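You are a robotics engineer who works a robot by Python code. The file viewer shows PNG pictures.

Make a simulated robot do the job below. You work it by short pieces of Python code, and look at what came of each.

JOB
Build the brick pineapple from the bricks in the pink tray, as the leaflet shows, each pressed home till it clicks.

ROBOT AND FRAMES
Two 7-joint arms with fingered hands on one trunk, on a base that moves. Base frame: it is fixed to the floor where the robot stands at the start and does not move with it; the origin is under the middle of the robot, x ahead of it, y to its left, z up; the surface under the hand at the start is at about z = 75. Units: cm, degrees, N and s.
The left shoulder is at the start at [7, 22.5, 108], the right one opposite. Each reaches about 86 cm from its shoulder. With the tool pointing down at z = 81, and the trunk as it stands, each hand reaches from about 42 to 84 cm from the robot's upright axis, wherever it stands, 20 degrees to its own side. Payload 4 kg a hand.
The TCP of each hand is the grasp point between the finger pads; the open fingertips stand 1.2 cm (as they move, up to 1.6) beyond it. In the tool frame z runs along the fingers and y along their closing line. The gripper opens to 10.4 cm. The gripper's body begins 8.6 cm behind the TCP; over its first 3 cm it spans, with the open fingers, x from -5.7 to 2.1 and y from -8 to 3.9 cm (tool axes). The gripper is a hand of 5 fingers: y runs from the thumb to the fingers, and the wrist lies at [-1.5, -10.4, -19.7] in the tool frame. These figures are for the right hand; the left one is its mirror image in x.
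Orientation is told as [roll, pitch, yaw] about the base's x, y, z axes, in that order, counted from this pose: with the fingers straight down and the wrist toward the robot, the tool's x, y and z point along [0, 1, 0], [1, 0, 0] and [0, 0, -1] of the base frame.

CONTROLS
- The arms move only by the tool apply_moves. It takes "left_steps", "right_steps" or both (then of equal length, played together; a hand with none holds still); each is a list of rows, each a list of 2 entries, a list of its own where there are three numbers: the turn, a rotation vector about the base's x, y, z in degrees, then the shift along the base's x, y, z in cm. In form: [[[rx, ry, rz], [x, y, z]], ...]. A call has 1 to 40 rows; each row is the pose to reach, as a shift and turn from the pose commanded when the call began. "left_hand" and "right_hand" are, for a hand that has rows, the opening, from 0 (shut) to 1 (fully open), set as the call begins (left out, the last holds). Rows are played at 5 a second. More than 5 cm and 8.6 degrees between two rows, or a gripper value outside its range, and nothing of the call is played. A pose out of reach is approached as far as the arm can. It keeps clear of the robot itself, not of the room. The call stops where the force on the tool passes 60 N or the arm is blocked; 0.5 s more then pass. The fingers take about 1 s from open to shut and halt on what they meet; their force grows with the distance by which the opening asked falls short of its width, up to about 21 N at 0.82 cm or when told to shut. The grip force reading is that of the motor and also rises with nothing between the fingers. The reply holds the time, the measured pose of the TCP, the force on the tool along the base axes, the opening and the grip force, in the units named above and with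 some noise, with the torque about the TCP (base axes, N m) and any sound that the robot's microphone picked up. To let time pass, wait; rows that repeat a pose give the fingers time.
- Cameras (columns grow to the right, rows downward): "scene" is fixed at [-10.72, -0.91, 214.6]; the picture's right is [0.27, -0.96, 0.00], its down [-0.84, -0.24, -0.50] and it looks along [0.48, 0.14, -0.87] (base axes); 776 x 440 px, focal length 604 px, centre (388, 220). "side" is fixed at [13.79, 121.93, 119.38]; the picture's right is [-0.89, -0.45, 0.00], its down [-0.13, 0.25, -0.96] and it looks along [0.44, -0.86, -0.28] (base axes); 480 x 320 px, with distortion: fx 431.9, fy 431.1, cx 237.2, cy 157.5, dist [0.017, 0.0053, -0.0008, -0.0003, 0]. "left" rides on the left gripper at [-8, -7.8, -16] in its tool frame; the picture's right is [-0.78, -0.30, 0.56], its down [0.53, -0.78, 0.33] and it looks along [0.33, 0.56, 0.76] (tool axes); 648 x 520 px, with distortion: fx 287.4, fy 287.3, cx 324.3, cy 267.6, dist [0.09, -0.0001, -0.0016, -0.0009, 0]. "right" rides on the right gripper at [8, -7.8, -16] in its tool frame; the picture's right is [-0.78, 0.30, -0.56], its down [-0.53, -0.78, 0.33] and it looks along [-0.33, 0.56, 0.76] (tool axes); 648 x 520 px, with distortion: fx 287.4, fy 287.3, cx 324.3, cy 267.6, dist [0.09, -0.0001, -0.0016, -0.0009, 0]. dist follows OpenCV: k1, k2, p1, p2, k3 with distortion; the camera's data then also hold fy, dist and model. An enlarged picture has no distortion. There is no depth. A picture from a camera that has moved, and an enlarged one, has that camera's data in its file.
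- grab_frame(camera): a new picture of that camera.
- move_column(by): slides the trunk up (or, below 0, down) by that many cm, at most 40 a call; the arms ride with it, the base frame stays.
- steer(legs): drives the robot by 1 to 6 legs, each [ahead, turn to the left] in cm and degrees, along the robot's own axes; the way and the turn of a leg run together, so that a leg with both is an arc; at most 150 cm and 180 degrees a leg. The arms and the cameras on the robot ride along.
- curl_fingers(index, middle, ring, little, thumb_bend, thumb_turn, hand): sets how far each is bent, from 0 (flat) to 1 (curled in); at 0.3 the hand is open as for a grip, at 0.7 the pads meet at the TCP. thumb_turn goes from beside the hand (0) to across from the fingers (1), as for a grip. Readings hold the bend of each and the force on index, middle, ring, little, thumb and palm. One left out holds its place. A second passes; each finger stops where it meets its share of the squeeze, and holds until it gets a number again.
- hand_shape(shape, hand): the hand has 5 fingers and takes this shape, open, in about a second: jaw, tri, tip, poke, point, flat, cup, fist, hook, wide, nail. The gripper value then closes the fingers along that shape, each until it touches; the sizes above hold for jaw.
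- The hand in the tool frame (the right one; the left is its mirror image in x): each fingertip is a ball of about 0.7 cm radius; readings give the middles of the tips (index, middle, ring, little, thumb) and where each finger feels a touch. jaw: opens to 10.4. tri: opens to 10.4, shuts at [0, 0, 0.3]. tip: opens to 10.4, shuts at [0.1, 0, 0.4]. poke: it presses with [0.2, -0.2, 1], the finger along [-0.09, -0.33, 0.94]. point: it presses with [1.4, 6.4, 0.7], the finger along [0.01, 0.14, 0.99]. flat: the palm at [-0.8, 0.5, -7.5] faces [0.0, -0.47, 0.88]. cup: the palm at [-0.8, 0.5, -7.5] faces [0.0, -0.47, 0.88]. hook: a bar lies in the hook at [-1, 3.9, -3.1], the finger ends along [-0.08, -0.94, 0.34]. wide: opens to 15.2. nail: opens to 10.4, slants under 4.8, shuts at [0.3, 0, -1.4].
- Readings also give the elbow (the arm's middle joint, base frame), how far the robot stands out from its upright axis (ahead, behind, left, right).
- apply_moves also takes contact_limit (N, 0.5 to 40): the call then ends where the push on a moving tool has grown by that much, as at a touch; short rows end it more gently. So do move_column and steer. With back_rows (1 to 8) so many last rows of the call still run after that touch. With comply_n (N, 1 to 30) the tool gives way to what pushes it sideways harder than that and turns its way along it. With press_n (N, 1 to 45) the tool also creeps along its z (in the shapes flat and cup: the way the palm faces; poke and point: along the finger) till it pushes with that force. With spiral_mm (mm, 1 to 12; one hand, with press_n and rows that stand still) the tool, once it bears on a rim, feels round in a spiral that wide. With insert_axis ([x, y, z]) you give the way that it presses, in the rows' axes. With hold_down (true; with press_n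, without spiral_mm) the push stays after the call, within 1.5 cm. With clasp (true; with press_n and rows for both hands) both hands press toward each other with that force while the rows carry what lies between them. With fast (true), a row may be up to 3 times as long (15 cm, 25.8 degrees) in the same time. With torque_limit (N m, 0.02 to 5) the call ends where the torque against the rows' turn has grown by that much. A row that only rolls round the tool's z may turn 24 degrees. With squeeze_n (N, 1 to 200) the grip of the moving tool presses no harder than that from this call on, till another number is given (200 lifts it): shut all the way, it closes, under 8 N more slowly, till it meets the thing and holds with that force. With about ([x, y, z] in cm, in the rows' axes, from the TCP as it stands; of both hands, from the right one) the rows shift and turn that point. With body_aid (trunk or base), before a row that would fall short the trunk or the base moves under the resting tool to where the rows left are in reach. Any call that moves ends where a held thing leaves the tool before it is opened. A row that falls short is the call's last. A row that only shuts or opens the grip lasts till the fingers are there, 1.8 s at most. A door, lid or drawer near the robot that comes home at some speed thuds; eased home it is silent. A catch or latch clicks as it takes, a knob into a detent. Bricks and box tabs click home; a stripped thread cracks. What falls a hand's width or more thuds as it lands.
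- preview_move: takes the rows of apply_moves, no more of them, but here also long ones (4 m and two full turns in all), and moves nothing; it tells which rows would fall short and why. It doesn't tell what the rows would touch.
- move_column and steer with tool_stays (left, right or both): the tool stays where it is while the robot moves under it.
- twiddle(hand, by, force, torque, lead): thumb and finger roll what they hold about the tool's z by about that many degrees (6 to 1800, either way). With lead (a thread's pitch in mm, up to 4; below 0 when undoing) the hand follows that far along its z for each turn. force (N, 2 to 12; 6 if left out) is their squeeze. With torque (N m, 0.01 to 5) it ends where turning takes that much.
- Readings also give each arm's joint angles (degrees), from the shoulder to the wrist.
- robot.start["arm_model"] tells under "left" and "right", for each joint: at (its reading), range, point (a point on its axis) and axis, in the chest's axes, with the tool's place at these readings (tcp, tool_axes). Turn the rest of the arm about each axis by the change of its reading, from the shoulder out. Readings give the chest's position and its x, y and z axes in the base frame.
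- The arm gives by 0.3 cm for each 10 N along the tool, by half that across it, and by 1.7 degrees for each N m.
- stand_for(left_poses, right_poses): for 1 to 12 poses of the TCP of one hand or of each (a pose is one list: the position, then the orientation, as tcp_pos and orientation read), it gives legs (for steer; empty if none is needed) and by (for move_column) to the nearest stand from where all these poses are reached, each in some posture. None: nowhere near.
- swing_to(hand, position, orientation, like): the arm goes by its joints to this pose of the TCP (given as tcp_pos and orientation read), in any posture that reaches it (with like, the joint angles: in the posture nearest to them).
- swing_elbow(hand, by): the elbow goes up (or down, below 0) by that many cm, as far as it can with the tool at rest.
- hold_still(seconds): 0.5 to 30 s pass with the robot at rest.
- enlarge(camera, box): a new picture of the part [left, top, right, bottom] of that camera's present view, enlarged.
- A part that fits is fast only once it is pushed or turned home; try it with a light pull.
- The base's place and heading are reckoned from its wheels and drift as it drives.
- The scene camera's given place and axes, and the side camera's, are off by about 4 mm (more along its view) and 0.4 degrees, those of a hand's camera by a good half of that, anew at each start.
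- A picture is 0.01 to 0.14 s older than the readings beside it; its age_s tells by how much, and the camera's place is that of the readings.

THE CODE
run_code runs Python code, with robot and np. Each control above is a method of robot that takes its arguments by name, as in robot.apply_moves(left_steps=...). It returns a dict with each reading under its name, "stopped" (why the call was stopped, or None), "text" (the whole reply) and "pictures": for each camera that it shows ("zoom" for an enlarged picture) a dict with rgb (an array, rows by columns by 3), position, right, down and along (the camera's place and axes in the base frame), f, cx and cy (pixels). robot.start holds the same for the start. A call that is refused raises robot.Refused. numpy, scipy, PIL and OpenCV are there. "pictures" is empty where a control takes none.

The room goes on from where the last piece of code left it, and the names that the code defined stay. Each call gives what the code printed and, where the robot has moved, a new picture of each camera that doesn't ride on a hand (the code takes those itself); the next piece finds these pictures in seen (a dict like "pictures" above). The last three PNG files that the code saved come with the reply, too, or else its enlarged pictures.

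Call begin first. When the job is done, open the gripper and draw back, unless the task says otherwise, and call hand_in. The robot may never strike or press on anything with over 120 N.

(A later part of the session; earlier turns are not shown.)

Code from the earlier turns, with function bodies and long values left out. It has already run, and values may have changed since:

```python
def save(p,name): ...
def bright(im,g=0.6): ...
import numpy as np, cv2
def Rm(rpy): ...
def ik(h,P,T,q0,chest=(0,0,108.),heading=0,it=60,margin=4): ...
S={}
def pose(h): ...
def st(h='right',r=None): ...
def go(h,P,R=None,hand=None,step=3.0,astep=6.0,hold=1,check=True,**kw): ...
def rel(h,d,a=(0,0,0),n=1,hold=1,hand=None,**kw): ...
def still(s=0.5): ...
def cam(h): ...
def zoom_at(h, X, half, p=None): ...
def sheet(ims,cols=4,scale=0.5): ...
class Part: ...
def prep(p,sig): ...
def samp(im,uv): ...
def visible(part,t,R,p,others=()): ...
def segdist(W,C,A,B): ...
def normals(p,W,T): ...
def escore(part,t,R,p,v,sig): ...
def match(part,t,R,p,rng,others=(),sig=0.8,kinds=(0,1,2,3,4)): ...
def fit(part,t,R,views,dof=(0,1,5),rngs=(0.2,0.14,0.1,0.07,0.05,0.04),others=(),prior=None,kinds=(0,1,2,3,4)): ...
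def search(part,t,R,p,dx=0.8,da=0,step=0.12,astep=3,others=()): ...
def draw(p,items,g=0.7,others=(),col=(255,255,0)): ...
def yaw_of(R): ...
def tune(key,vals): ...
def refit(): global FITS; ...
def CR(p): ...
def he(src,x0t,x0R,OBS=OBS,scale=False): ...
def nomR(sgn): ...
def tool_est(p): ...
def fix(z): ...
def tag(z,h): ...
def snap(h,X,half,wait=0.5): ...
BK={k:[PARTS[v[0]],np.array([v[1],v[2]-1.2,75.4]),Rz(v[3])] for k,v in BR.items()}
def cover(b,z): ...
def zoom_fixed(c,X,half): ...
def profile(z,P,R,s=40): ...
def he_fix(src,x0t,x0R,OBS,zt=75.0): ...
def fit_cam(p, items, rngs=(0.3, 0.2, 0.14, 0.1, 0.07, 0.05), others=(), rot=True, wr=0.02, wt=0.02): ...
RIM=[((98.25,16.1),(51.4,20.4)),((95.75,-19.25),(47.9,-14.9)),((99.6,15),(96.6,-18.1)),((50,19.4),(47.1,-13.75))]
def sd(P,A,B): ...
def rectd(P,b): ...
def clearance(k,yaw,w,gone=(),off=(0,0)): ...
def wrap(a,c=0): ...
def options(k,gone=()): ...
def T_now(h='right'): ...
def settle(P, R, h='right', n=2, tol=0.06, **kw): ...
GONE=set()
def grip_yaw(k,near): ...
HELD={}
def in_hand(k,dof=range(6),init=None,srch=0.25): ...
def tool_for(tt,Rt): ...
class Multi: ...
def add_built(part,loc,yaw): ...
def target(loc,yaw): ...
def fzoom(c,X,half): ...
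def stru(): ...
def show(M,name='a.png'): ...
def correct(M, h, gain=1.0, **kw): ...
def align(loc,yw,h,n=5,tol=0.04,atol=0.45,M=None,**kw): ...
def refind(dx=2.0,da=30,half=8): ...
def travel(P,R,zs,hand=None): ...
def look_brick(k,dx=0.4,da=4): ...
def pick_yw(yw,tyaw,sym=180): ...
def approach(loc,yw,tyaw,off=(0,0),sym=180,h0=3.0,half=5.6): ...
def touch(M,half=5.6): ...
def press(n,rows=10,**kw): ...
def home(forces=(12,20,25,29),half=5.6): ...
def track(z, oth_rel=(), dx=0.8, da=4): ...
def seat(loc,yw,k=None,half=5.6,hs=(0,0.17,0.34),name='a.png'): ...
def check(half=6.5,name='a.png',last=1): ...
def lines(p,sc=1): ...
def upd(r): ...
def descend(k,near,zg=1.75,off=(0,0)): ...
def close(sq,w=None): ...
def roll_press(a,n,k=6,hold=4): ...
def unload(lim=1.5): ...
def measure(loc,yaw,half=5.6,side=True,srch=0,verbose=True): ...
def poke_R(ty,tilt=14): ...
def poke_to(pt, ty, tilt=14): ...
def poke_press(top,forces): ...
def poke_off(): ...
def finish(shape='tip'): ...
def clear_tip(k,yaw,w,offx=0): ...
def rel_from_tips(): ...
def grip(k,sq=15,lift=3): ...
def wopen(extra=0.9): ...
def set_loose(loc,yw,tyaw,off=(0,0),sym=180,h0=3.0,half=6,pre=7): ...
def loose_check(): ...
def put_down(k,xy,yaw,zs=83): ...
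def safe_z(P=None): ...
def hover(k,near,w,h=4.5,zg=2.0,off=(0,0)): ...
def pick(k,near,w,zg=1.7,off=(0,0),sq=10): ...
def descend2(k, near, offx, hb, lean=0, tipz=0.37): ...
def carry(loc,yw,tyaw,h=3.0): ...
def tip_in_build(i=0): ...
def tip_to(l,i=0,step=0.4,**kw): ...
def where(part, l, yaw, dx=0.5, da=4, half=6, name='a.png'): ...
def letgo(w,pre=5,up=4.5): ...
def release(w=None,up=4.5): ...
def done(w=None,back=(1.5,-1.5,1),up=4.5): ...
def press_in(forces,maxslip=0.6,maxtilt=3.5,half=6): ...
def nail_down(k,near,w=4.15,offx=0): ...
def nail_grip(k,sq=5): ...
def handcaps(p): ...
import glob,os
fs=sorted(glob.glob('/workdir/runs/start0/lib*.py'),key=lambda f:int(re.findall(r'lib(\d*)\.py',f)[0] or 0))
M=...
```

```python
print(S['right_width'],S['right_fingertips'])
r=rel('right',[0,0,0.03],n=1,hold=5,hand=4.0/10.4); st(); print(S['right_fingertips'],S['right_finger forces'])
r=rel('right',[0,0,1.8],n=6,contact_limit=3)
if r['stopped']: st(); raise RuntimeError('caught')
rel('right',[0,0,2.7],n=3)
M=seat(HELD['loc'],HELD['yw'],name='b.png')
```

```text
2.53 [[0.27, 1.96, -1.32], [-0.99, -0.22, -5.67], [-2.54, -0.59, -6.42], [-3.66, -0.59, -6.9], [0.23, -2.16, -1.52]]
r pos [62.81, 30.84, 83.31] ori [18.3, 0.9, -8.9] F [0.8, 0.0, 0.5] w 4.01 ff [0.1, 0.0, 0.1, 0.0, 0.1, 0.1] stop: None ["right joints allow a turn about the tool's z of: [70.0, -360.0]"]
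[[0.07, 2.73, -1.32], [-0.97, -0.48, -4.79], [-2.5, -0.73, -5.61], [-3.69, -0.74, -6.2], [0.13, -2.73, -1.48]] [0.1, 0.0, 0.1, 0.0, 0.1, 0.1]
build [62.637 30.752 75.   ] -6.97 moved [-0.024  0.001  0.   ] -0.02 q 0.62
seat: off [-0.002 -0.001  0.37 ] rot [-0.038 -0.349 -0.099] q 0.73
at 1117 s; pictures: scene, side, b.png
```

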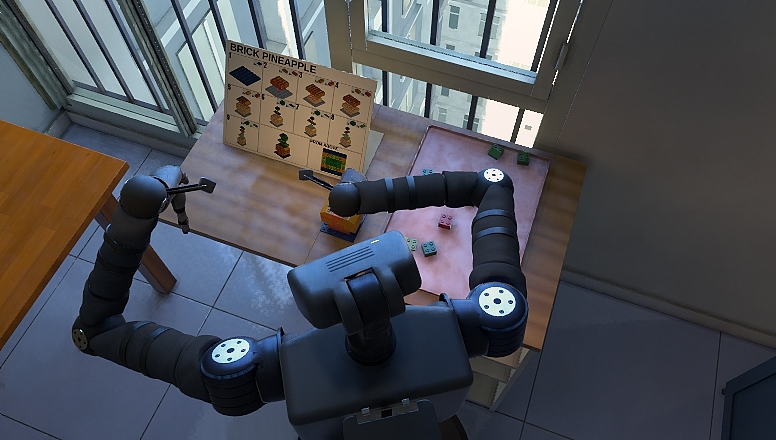

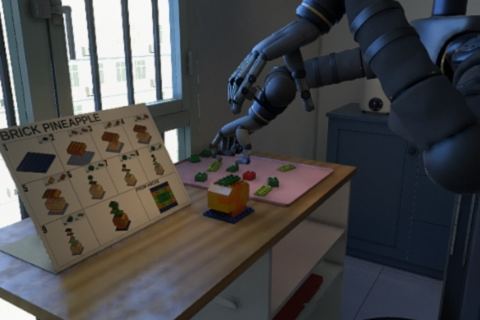

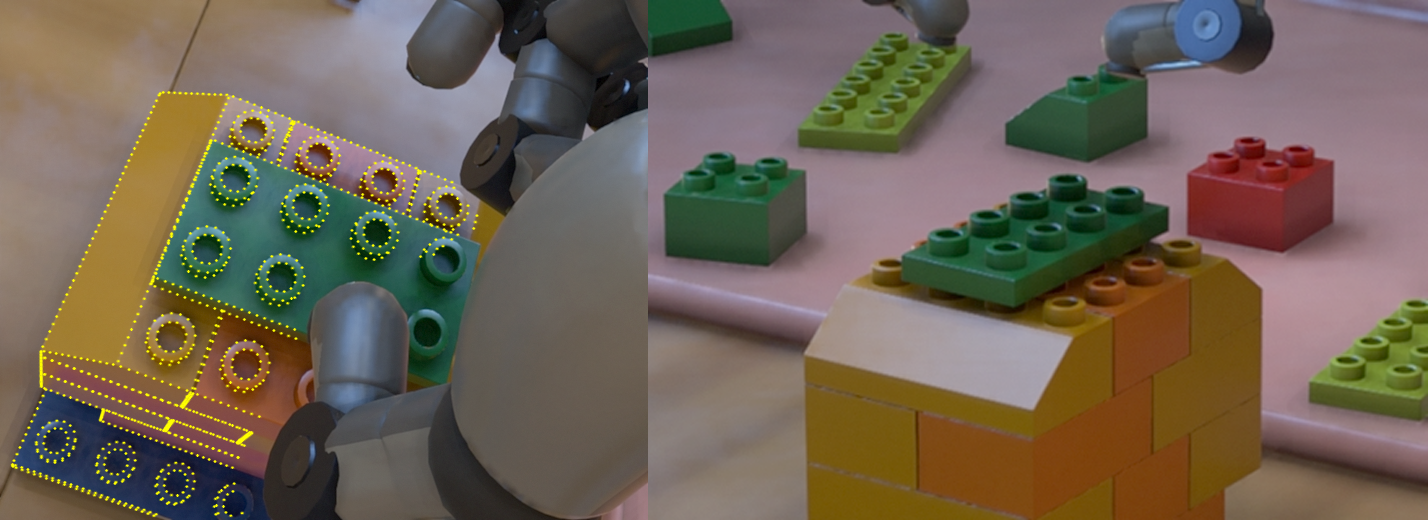

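```python
HELD['loose']=[(BK['gP4'][0],np.array(HELD['loc'])+[0,0,0.37],HELD['yw'])]
top=poke_to((0,0,8.32+0.37+0.64),ty=15,tilt=18)
ck=poke_press(top,(8,16,22,27,31)); print(ck)
s=fzoom('side',top,6.0); save(bright(s['rgb'],0.7),'a.png')
```

```text
build [62.608 30.754 75.   ] -7.03 moved [-0.029  0.002  0.   ] -0.06 q 0.7
off [-0.091 -0.022 -0.112]
touch tip rel [-0.149  0.021  0.724] [1.5, 0.0, 0.0, 0.0, 0.1, 0.1]
press 8 z [62.41, 30.6, 85.13] F [-1.3, -0.1, 5.8] [-1.31, -1.04, 6.49] w 0.01 []
   tip rel [-0.11   0.049  0.598] [0.22, 0.06, 0.26] [8.1, 0.1, 0.0, 0.0, 0.1, 0.0]
press 16 z [62.64, 30.53, 85.08] F [0.3, -2.6, 16.9] [-1.0, -2.29, 14.58] w 0.01 []
   tip rel [0.047 0.07  0.51 ] [0.22, 0.06, 0.26] [18.4, 0.0, 0.0, 0.0, 0.1, 0.0]
press 22 z [62.68, 30.54, 85.06] F [0.0, -3.8, 23.5] [-0.31, -3.63, 20.89] w 0.01 []
   tip rel [0.079 0.091 0.504] [0.22, 0.06, 0.26] [26.7, 0.1, 0.0, 0.0, 0.0, 0.1]
   >> (1134.3, ['heard: click'])
press 27 z [62.77, 30.64, 84.84] F [4.5, -1.5, 27.0] [4.32, -2.06, 25.64] w 0.01 ['heard: click']
   tip rel [-0.149  0.048  0.16 ] [0.24, -0.38, 0.24] [27.7, 0.0, 0.1, 0.2, 0.0, 0.0]
True
at 1134 s; pictures: scene, side, a.png
```

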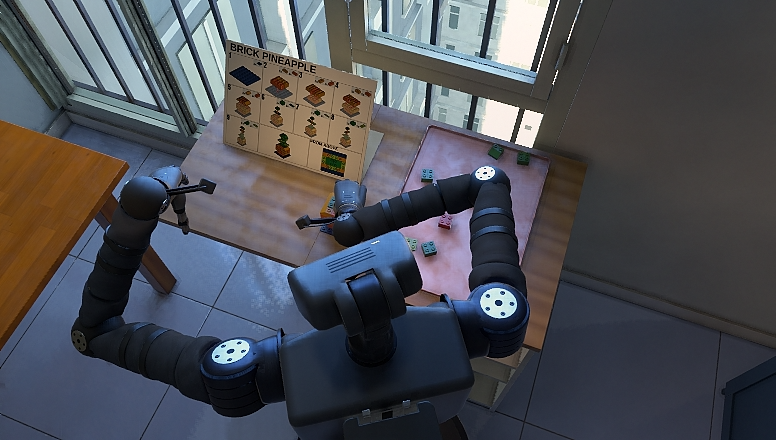

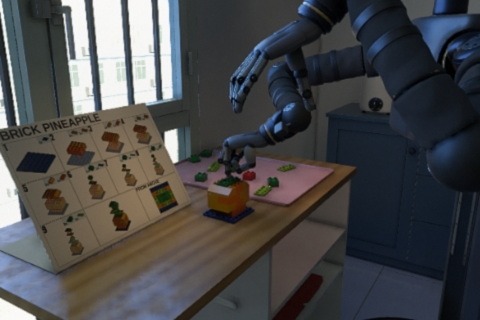

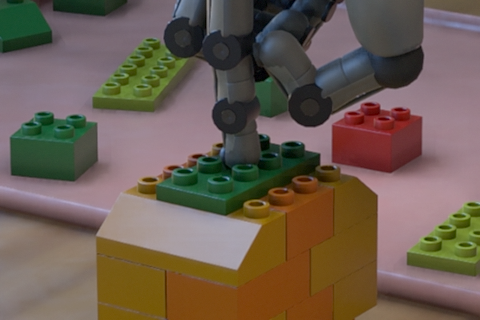

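```python
def ease_off(n=12):
    l0=tip_in_build()
    for i in range(n):
        r=still(0.5); F=np.array(r['right_mean force']); l=tip_in_build()
        print('  F',F,'tip',l-l0,S['right_fingertips'][0])
        if F[2]<1.0 and np.linalg.norm(F[:2])<1.0: break
        lat=np.clip(F[:2]*0.025,-0.15,0.15)
        rel('right',[lat[0],lat[1],0.22 if F[2]>8 else 0.15],n=1,hold=1)
    r=rel('right',[0,0,1.0],n=5,contact_limit=2); print(r['stopped'])
    rel('right',[0,0,3],n=3)
ease_off()
add_built(BK['gP4'][0],HELD['loc'],HELD['yw']); HELD['loose']=()
rel('right',[1,-2,1.5],n=2); upd(robot.hand_shape(shape='tri',hand='right'))
_=check(name='b.png')
```

```text
F [ 5.01 -0.35 26.94] tip [-0.059  0.06   0.084] [0.33, -0.41, 0.15]
  F [ 2.94 -0.45 23.51] tip [0.004 0.154 0.066] [0.37, -0.33, 0.29]
  F [ 2.16 -0.03 20.36] tip [-0.027  0.048  0.161] [0.31, -0.44, 0.08]
  F [ 0.28  0.68 18.37] tip [-0.031  0.053  0.037] [0.31, -0.34, 0.3]
  F [ 2.28  2.25 13.63] tip [-0.067 -0.076  0.19 ] [0.27, -0.56, 0.1]
  F [0.13 1.25 9.79] tip [-0.382  0.004  0.15 ] [0.31, -0.59, 0.0]
  F [-2.28 -0.34  5.51] tip [0.034 0.125 0.197] [0.3, -0.14, 0.15]
  F [-2.26 -2.2   4.17] tip [0.244 0.103 0.105] [0.22, 0.03, 0.27]
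  F [-0.57 -0.12  0.71] tip [0.619 0.157 0.122] [0.18, 0.38, 0.38]
None
build [63.188 30.845 75.   ] -5.3 moved [0.58  0.092 0.   ] 1.73 q 0.74
  part at [0.   0.   8.32] off [ 0.004 -0.002 -0.002] [-0.384 -0.193 -0.196] q 0.72
at 1153 s; pictures: scene, side, b.png
```

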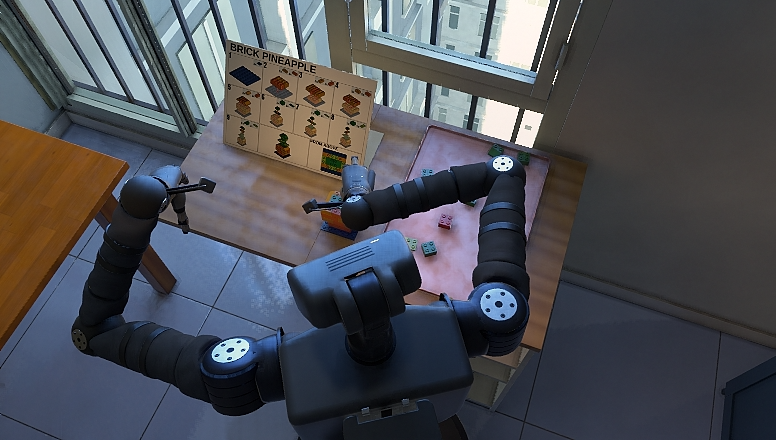

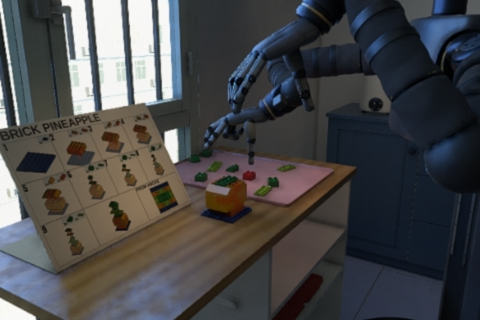

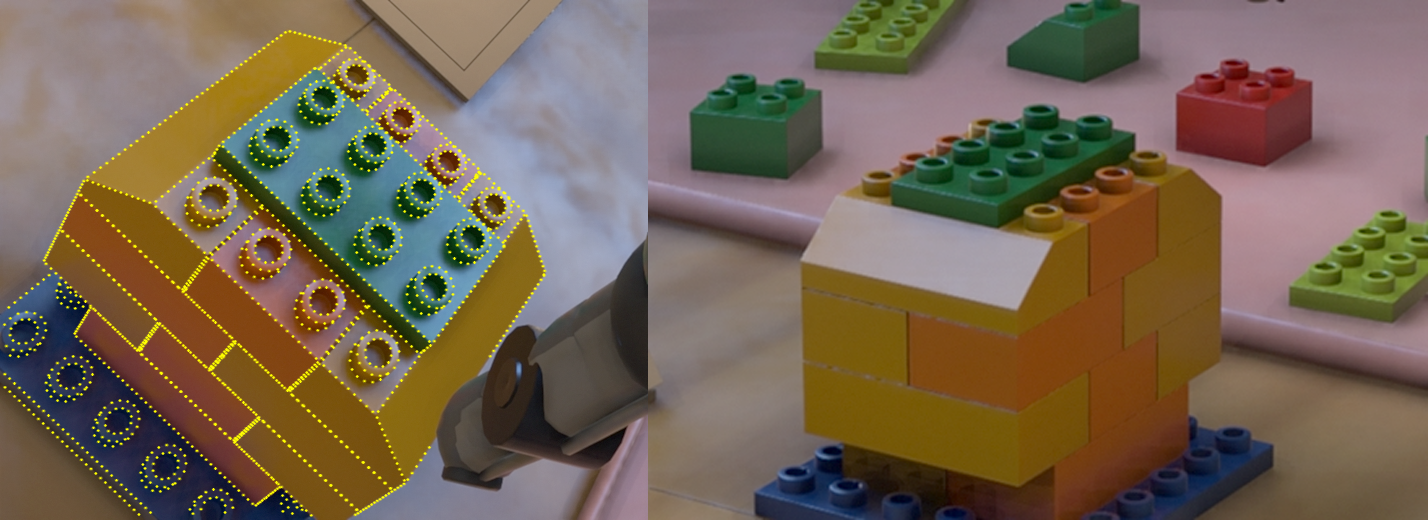

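```python
z=robot.enlarge(camera='scene',box=[222,85,312,165])['pictures']['zoom']; a=z['rgb']
z=robot.enlarge(camera='scene',box=[285,95,375,185])['pictures']['zoom']; b=z['rgb']
print(a.shape,b.shape)
save(bright(a,0.8),'a.png'); save(bright(b,0.8),'b.png')
print(sorted(glob.glob('/workdir/runs/start0/*.png'))[:40])
```

```text
(440, 776, 3) (440, 776, 3)
['/workdir/runs/start0/a.png', '/workdir/runs/start0/b.png', '/workdir/runs/start0/c.png']
at 1155 s; pictures: a.png, b.png
```

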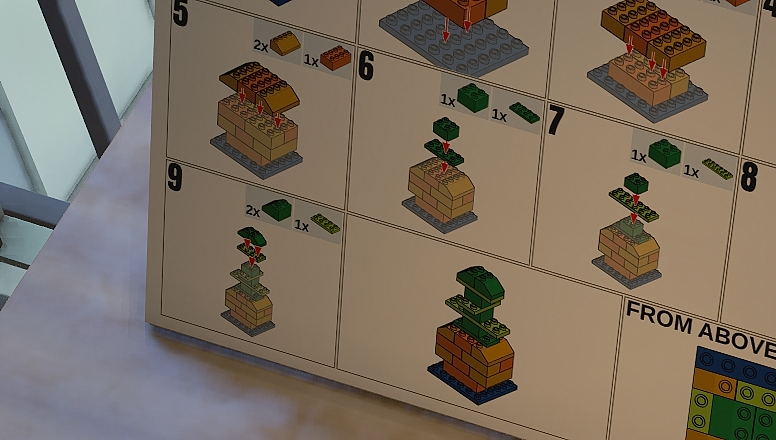

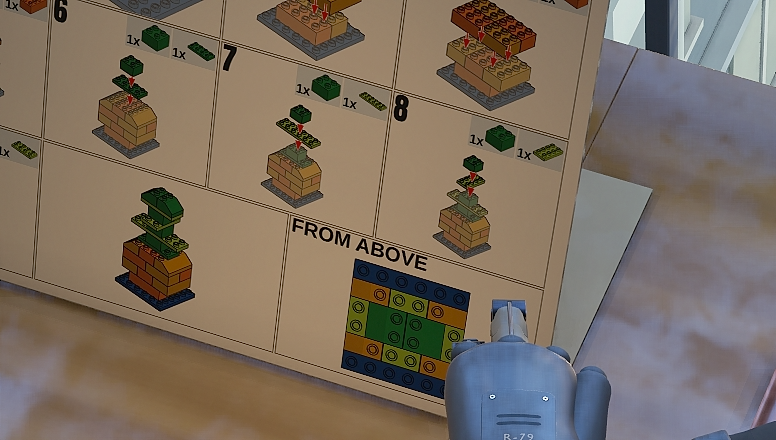

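```python
print(S['right_shape'],S['chest position'],pose('right')[0])
print(options('g2_a',GONE))
print(BK['g2_a'][1],yaw_of(BK['g2_a'][2]))
pick('g2_a',10,5.0,zg=1.68)
```

```text
tri [13.84, 7.24, 113.88] [63.8  28.48 90.44]
[('along', 10, np.float64(2.52), 'rim'), ('across', 100, np.float64(1.28), 'rim')]
[82.048 12.541 75.37 ] 10.019802055371416
q [77.6, 47.2, -95.0, 91.3, 44.1, -63.2, 76.6] elbow [61.56, -18.71, 109.27]
g2_a seen [81.86  12.576 75.37 ] 9.88 q 0.92 moved [-0.188  0.034  0.   ]
  to go [-0.069 -0.1   -0.142] brick z 75.31 q 0.91 tool [-0.137 -0.225 -0.069]
  to go [ 0.011 -0.071 -0.023] brick z 75.33 q 0.91 tool [-0.136 -0.223 -0.116]
expected [-0.068 -0.008  1.703]
  w 2.65 gf 9.3 [4.4, 4.6, 0.0, 0.1, 9.1, 0.0] [[0.79, 1.95, 0.39], [-0.79, 1.84, 0.38], [-0.03, -2.3, 0.25]] [0.43, -0.05, 0.34]
  w 2.6 gf 10.0 [4.7, 4.6, 0.0, 0.1, 9.2, 0.1] [[0.79, 1.95, 0.39], [-0.85, 1.9, 0.4], [-0.03, -2.3, 0.25]] [0.17, 0.53, 0.36]
r pos [81.99, 12.6, 80.1] ori [-0.1, -0.1, 9.8] F [-0.8, -0.5, 0.0] w 2.6 ff [4.6, 4.5, 0.1, 0.0, 9.1, 0.0] stop: None []
in hand [-0.082 -0.154  1.687] world tilt/yaw [-0.6    0.135  8.369] q 0.92
at 1171 s; pictures: scene, side, a.png
```

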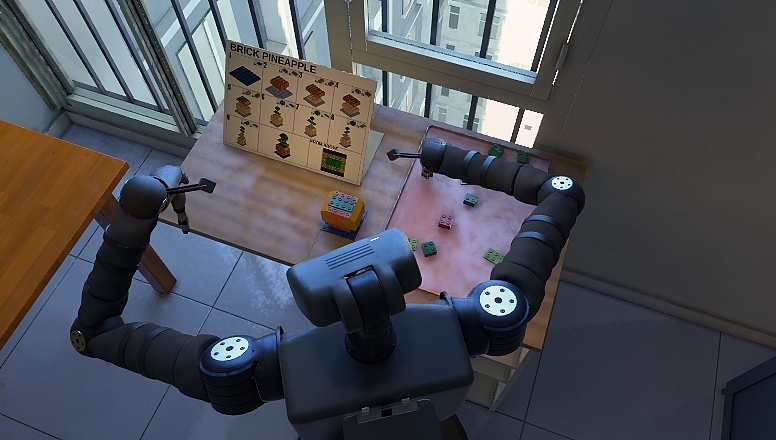

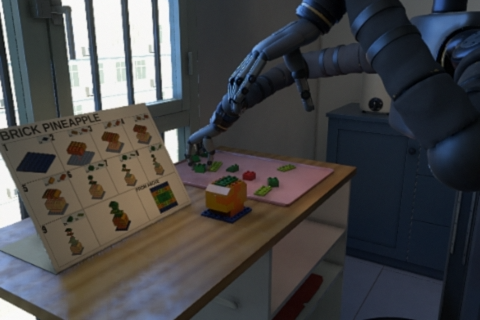

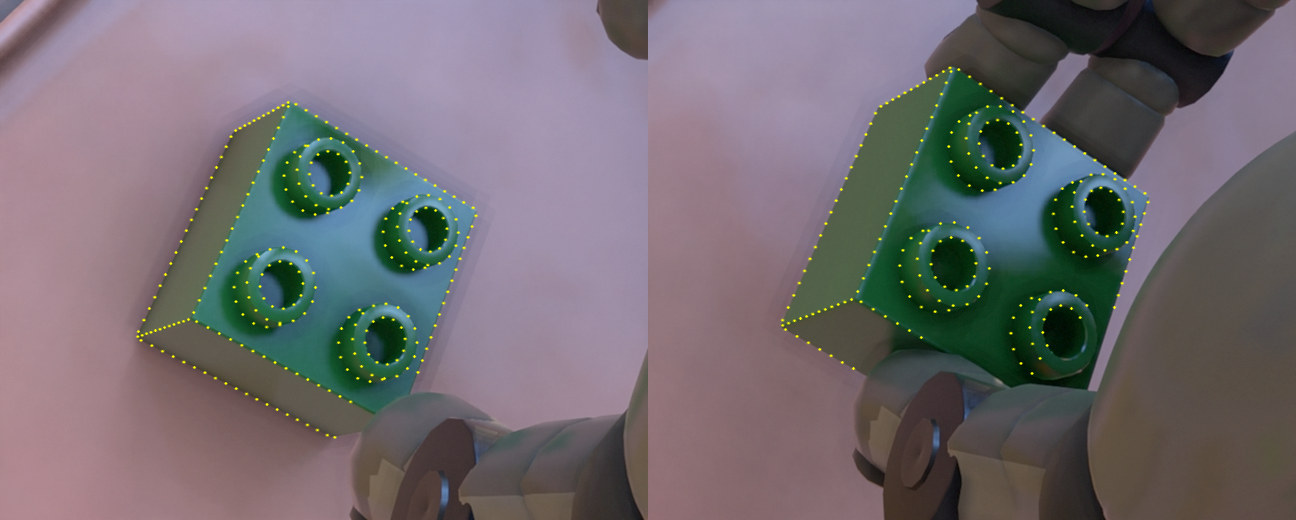

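```python
M=set_loose((0,0,8.96),0,-5,sym=90,half=5.8)
```

```text
tool [63.335 30.904 88.649] [ 0.456 -0.361 -3.859]
q [83.3, 13.8, -93.1, 96.6, 48.4, -101.1, 112.6] [62.05, 0.03, 110.62]
err [0.046 0.002 3.213] rot [0.52 0.2  1.24] | cam1 [ 0.06 -0.02  3.17] | q 0.93 0.68 build q 0.68 0.57 moved [ 0.03 -0.05 -0.14] rel [-0.07 -0.19  1.59]
err [ 0.1   -0.086  0.697] rot [ 0.24 -0.06 -0.3 ] | cam1 [ 0.09 -0.08  0.72] | q 0.92 0.74 build q 0.66 0.59 moved [-0.07  0.05  0.05] rel [-0.05 -0.18  1.63]
err [0.088 0.001 0.663] rot [ 0.2   0.2  -0.32] | cam1 [0.09 0.01 0.68] | q 0.92 0.70 build q 0.66 0.40 moved [0.09 0.04 0.04] rel [-0.05 -0.19  1.63]
err [-0.005  0.049  0.657] rot [-0.3  -0.24 -0.35] | cam1 [-0.02  0.06  0.68] | q 0.92 0.77 build q 0.65 0.60 moved [-0.04 -0.12 -0.13] rel [-0.05 -0.17  1.64]
err [ 0.018 -0.006  0.635] rot [ 0.17 -0.    0.16] | cam1 [ 0.   -0.    0.66] | q 0.93 0.75 build q 0.66 0.59 moved [-0.01  0.1   0.06] rel [-0.05 -0.18  1.63]
stopped []
err [-0.007  0.003  0.346] rot [0.23 0.02 0.14] | cam1 [-0.02  0.01  0.37] | q 0.90 0.76 build q 0.66 0.51 moved [ 0.   -0.01 -0.1 ] rel [-0.05 -0.18  1.62]
[-0.5, -0.56, 1.29]
at 1184 s; pictures: scene, side, a.png
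```

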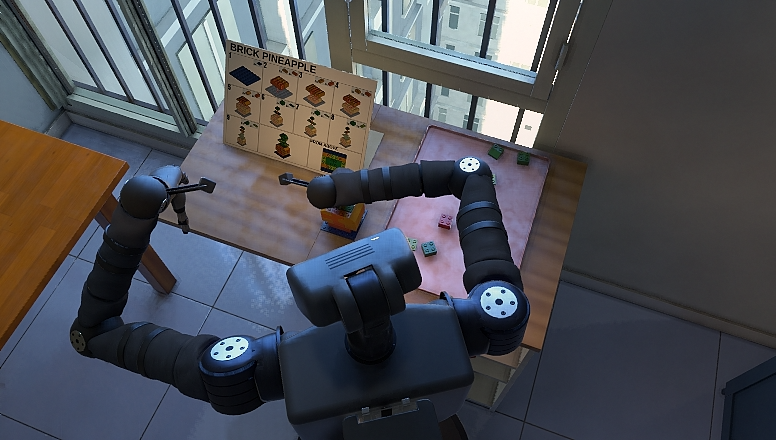

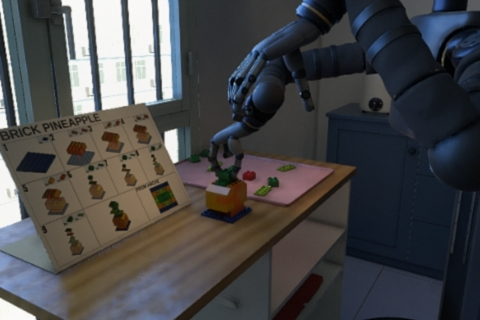

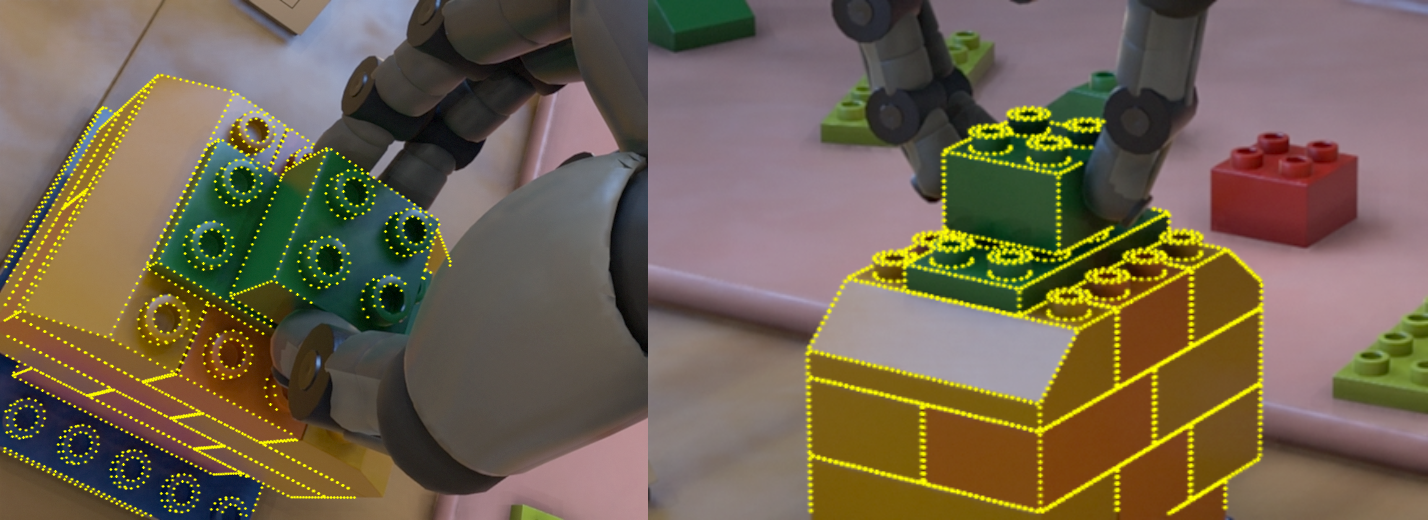

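```python
M,ck=press_in((8,13,17)); print(ck)
if ck:
    _=done()
```

```text
press 8 z [63.33, 30.85, 85.74] F [-0.7, 0.0, 9.0] [-0.48, 0.22, 6.61] w 2.44 []
err [0.003 0.001 0.28 ] rot [-0.24  0.5   0.14] | cam1 [-0.01  0.    0.29] | q 0.89 0.73 build q 0.65 0.59 moved [-0.07 -0.05  0.02] rel [-0.09 -0.17  1.56]
   >> (1188.6, ['heard: click'])
press 13 z [63.35, 30.98, 85.46] F [-1.2, 0.5, 12.5] [-0.79, 0.28, 10.72] w 2.44 ['heard: click']
True
unloaded [-0.46, -0.45, 3.93] [11.2, 9.3, 0.1, 0.0, 20.9, 0.1]
r pos [63.29, 30.8, 85.26] ori [0.1, -0.6, -4.4] F [0.0, 0.7, 0.5] w 4.42 ff [0.0, 0.0, 0.0, 0.0, 0.0, 0.0] stop: None ["right joints allow a turn about the tool's z of: [80.0, -250.0]"]
build [63.152 30.844 75.   ] -5.18 moved [0.044 0.033 0.   ] 0.31 q 0.71
  part at [0.   0.   8.96] off [ 0.003 -0.014  0.006] [-0.512 -0.01  -0.143] q 0.75
at 1200 s; pictures: scene, side, a.png, b.png
```

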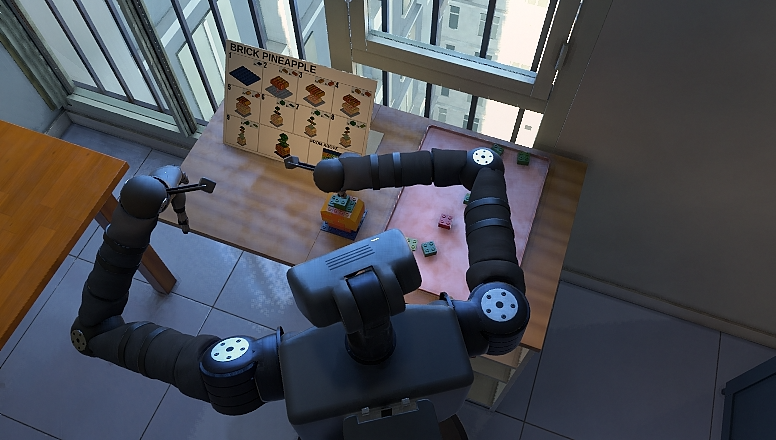

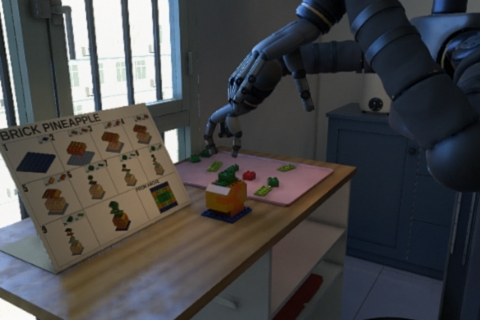

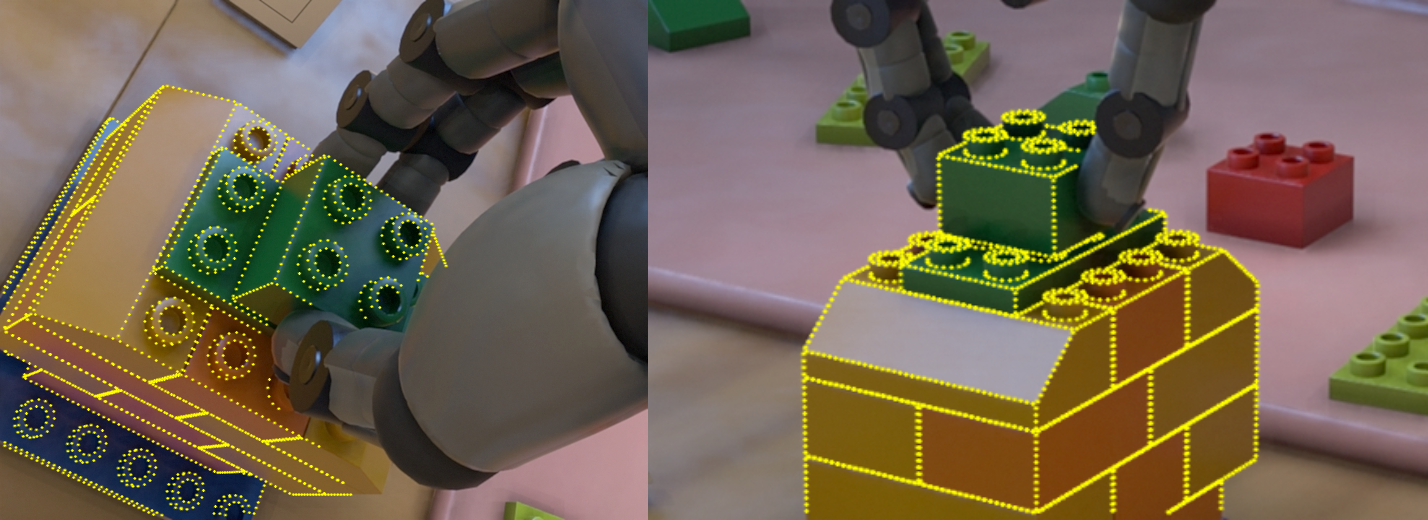

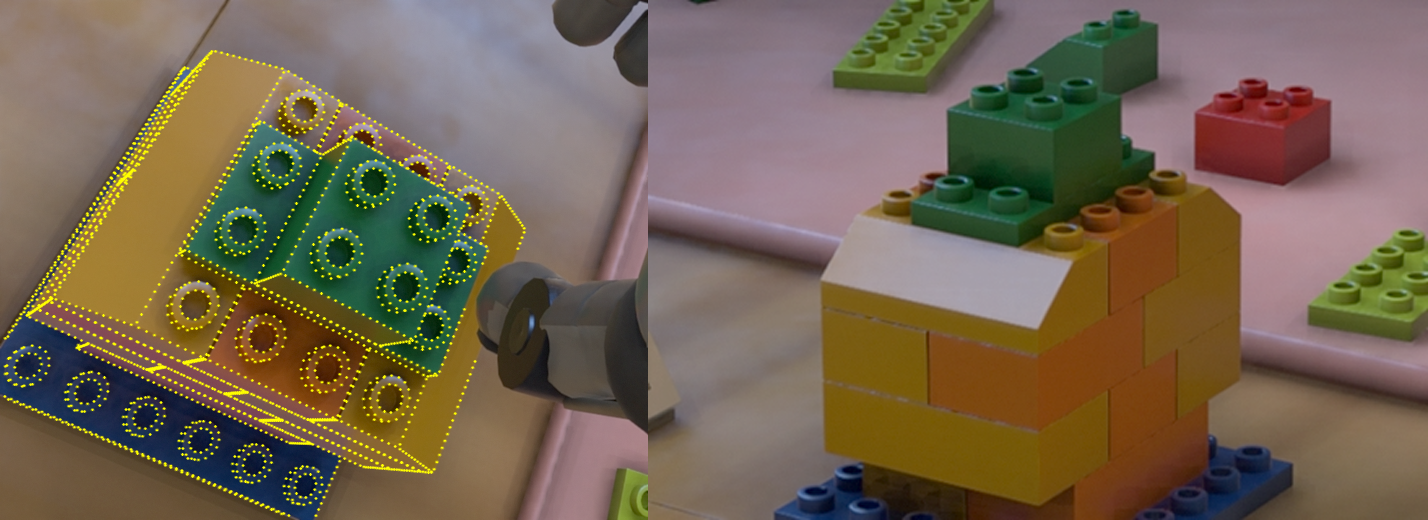

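```python
for k in BK:
    if k not in GONE: print(k,BK[k][1],round(yaw_of(BK[k][2]),1),BK[k][0].nx,BK[k][0].ny)
print(RIM)
print(clear_tip('gS_b',81,4.8,0.5))
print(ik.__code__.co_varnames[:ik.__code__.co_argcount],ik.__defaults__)
print(open(fs[0]).read()); print(open(fs[1]).read())
print(wopen())
```

```text
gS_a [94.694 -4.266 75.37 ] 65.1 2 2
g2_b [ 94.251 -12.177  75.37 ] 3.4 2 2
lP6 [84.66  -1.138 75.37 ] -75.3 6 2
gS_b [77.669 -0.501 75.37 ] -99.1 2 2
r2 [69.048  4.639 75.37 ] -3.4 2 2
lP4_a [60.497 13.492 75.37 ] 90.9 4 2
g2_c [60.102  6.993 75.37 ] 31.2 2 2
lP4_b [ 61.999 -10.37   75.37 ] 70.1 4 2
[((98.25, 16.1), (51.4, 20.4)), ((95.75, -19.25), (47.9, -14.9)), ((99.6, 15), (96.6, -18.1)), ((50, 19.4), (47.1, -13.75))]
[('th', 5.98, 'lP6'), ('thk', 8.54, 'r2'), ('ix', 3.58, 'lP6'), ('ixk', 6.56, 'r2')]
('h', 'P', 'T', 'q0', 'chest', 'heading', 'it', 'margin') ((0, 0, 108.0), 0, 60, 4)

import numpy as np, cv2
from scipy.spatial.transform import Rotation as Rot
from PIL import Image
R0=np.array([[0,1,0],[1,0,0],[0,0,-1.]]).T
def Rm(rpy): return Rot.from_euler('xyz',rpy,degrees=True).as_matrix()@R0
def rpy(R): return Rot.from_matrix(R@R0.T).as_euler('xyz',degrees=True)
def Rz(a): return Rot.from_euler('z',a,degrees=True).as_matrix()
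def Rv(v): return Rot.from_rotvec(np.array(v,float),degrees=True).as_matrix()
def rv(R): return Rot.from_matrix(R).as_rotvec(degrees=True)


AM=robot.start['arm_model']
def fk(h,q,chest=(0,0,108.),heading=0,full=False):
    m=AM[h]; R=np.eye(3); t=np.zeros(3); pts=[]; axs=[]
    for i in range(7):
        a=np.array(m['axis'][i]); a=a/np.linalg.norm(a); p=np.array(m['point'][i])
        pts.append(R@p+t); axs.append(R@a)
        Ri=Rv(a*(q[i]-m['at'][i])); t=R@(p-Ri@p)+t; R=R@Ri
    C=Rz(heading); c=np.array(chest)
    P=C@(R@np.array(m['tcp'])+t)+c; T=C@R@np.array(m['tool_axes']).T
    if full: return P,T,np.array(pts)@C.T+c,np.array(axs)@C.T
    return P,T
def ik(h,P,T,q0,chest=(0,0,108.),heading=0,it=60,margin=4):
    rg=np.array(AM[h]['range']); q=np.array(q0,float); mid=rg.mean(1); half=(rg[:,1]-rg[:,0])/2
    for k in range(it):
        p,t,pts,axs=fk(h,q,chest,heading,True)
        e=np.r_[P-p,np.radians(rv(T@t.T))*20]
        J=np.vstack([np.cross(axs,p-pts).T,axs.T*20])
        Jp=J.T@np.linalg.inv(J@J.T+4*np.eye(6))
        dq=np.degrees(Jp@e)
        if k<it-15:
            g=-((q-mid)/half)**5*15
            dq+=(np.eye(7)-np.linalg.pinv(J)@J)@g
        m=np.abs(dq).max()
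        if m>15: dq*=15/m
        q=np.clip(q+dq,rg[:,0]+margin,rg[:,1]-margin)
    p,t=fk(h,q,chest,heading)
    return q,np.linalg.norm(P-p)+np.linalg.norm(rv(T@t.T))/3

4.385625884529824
at 1200 s; pictures: none, as the robot has not moved
```

```python
upd(robot.hand_shape(shape='tip',hand='right'))
print(safe_z(),pose('right')[0])
for P,y in [((77.7,0,77),81),((77.7,0,92),81),((72,-8,77),81),((72,-8,77),40),((72,-8,77),0)]:
    q,e=ik('right',np.array(P,float),Rm([0,0,y]),S['right_joint angles'],S['chest position'],27.7); print(P,y,q.round(0),round(e,2))
pick('gS_b',81,4.8,zg=1.6,off=(0.5,0),sq=8)
```

```text
91.38 [64.68 29.18 90.8 ]
(77.7, 0, 77) 81 [ 51.  66. -68.  84. 106. -47. -52.] 0.0
(77.7, 0, 92) 81 [ 70.  73. -69.  93. 107. -62. -40.] 0.0
(72, -8, 77) 81 [ 48.  82. -75.  96. 118. -40. -62.] 0.0
(72, -8, 77) 40 [ 47.  87. -79. 112.  53. -27.  32.] 0.0
(72, -8, 77) 0 [ 46.  81. -77. 120.  27. -60.  89.] 0.0
q [73.0, 70.8, -91.9, 88.9, 113.6, -44.1, -50.4] elbow [55.57, -31.02, 110.89]
gS_b seen [77.658 -0.319 75.37 ] -99.02 q 0.9 moved [-0.011  0.182  0.   ]
  to go [-0.078 -0.067  0.033] brick z 75.4 q 0.86 tool [-0.005  0.138 -0.054]
  to go [0.01  0.054 0.058] brick z 75.45 q 0.85 tool [-0.003  0.143 -0.043]
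  to go [ 0.031 -0.051 -0.045] brick z 75.45 q 0.88 tool [-0.013  0.179 -0.049]
expected [-0.538 -0.04   1.646]
  w 2.7 gf 8.1 [7.8, 0.0, 0.1, 0.0, 7.9, 0.0] [[0.02, 2.12, 0.37], [-0.93, -0.28, -5.84], [-0.03, -2.05, 0.33]] [-0.08, -0.11, -0.05]
  w 2.7 gf 8.2 [8.0, 0.0, 0.0, 0.0, 7.8, 0.0] [[0.02, 2.12, 0.37], [-0.91, -0.25, -5.88], [-0.03, -2.05, 0.33]] [0.1, 0.26, 0.09]
r pos [77.12, -0.25, 80.09] ori [0.0, 0.2, 81.0] F [-0.1, -0.9, -0.4] w 2.7 ff [7.8, 0.0, 0.1, 0.0, 7.8, 0.0] stop: None []
in hand [-0.587  0.031  1.561] world tilt/yaw [  0.506  -0.556 -99.702] q 0.92
at 1219 s; pictures: scene, side, a.png
```

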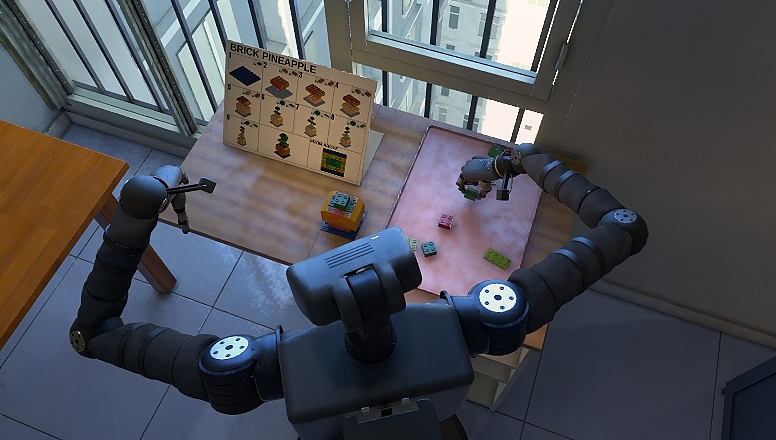

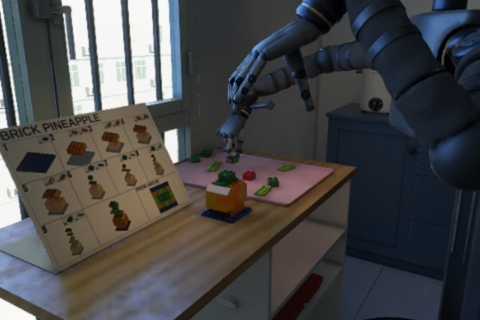

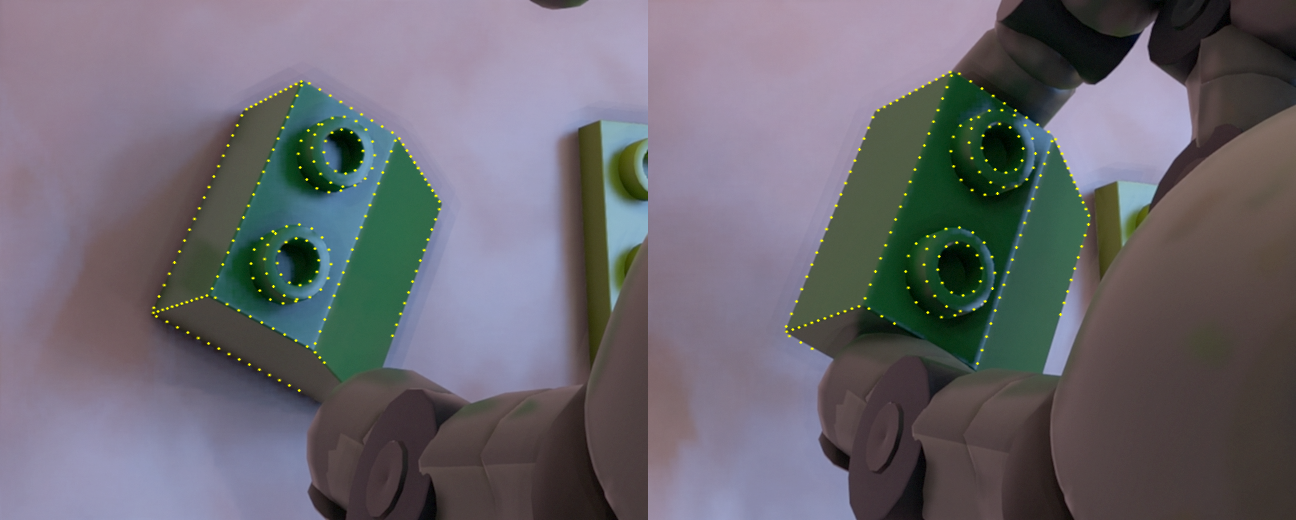

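```python
z=put_down('gS_b',(74,-9.5),-150)
save(draw(z,[tuple(BK['gS_b'])]),'b.png')
go('right',[78,-4,84],15)
upd(robot.move_column(by=-4,tool_stays='right')); print(S['chest position'])
z0=nail_down('lP6',15)
z=snap('right',BK['lP6'][1],6); s=fzoom('side',BK['lP6'][1],7)
save(np.hstack([draw(z,[tuple(BK['lP6'])]),cv2.resize(bright(s['rgb'],0.7),(780,520))]),'a.png')
```

```text
[73.672 -9.029 77.536] [ 0.527 -0.406 30.662]
touch [73.49, -8.88, 77.01]
gS_b seen [73.987 -9.426 75.37 ] -149.24 q 0.88 moved [ 0.134 -0.103  0.   ]
[13.92, 7.22, 110.91]
tips [ 0.21  2.81 -1.42] [ 0.16 -2.87 -1.46]
lP6 seen [84.605 -1.083 75.37 ] -75.24 q 0.89 moved [-0.055  0.055  0.   ]
[0.001 0.085 1.246]
touch [ 0.029 -0.     0.104] [1.9, 0.1, 0.1, 0.1, 0.0, 0.1] [[0.51, 2.42, -0.59], None, None, None, None]
at 1244 s; pictures: scene, side, b.png, a.png
```

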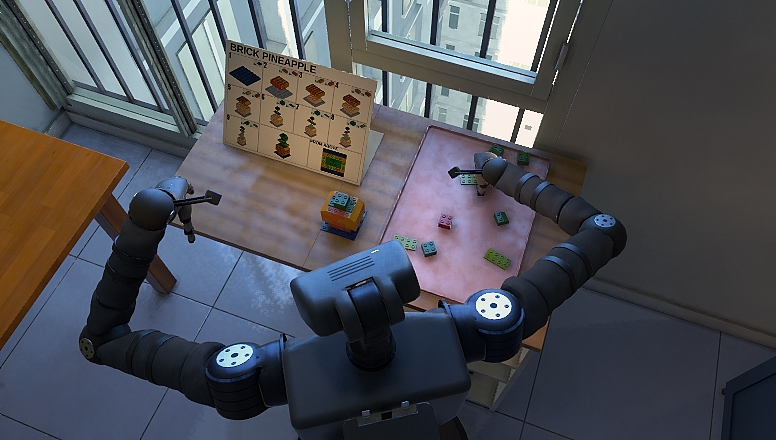

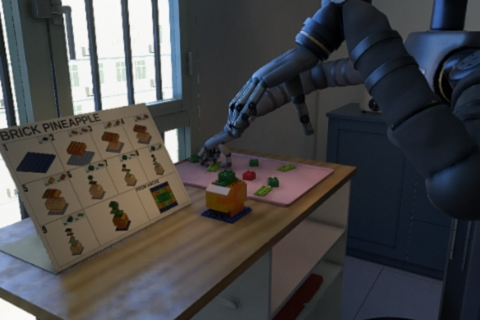

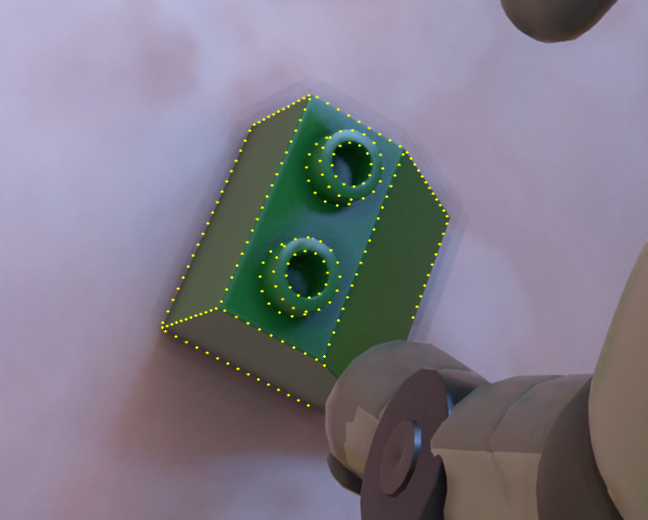

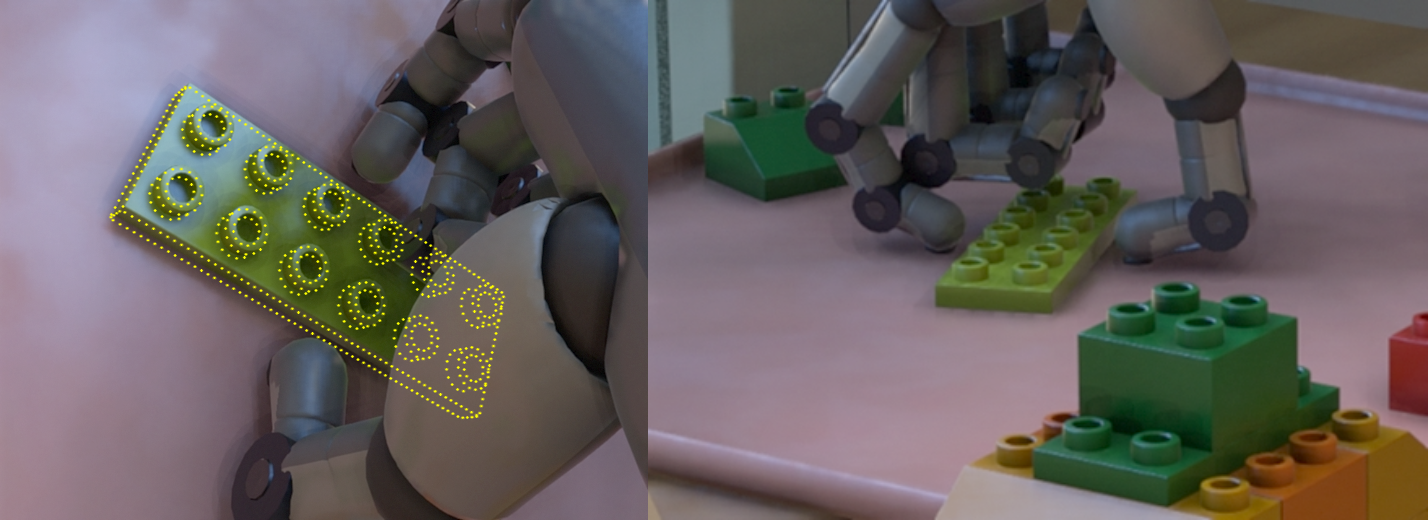

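```python
z,it=nail_grip('lP6')
s=fzoom('side',it[1],7)
save(np.hstack([draw(z,[it]),cv2.resize(bright(s['rgb'],0.7),(780,520))]),'a.png')
```

```text
press 3 z [84.74, -1.23, 74.85] F [0.1, -0.4, 2.8] [0.1, 0.55, 3.07] w 4.18 []
r pos [84.68, -1.23, 74.73] ori [-0.2, 0.0, 14.7] F [0.0, -1.1, 1.5] w 2.78 ff [7.2, 0.0, 0.1, 0.0, 6.2, 0.0] stop: None ["right joints allow a turn about the tool's z of: [140.0, -20.0]"]
5.3 [[0.25, 1.95, -1.41], [0.16, -2.18, -1.49]] [[0.1, 1.5, -0.97], None, None, None, [0.06, -1.61, -1.07]]
expected [ 0.182  0.007 -0.63 ]
None
r pos [84.5, -1.24, 76.99] ori [-0.2, 0.2, 14.8] F [-0.1, 0.6, -0.3] w 2.67 ff [4.3, 0.0, 0.0, 0.0, 4.4, 0.0] stop: None []
[[0.25, 1.95, -1.41], [0.16, -2.18, -1.49]] [[-0.01, 1.52, -1.14], None, None, None, [0.01, -1.59, -0.86]]
in hand [ 0.206 -0.055 -0.55 ] world tilt/yaw [  0.285  -4.677 -75.546] q 0.93
at 1250 s; pictures: scene, side, a.png
```

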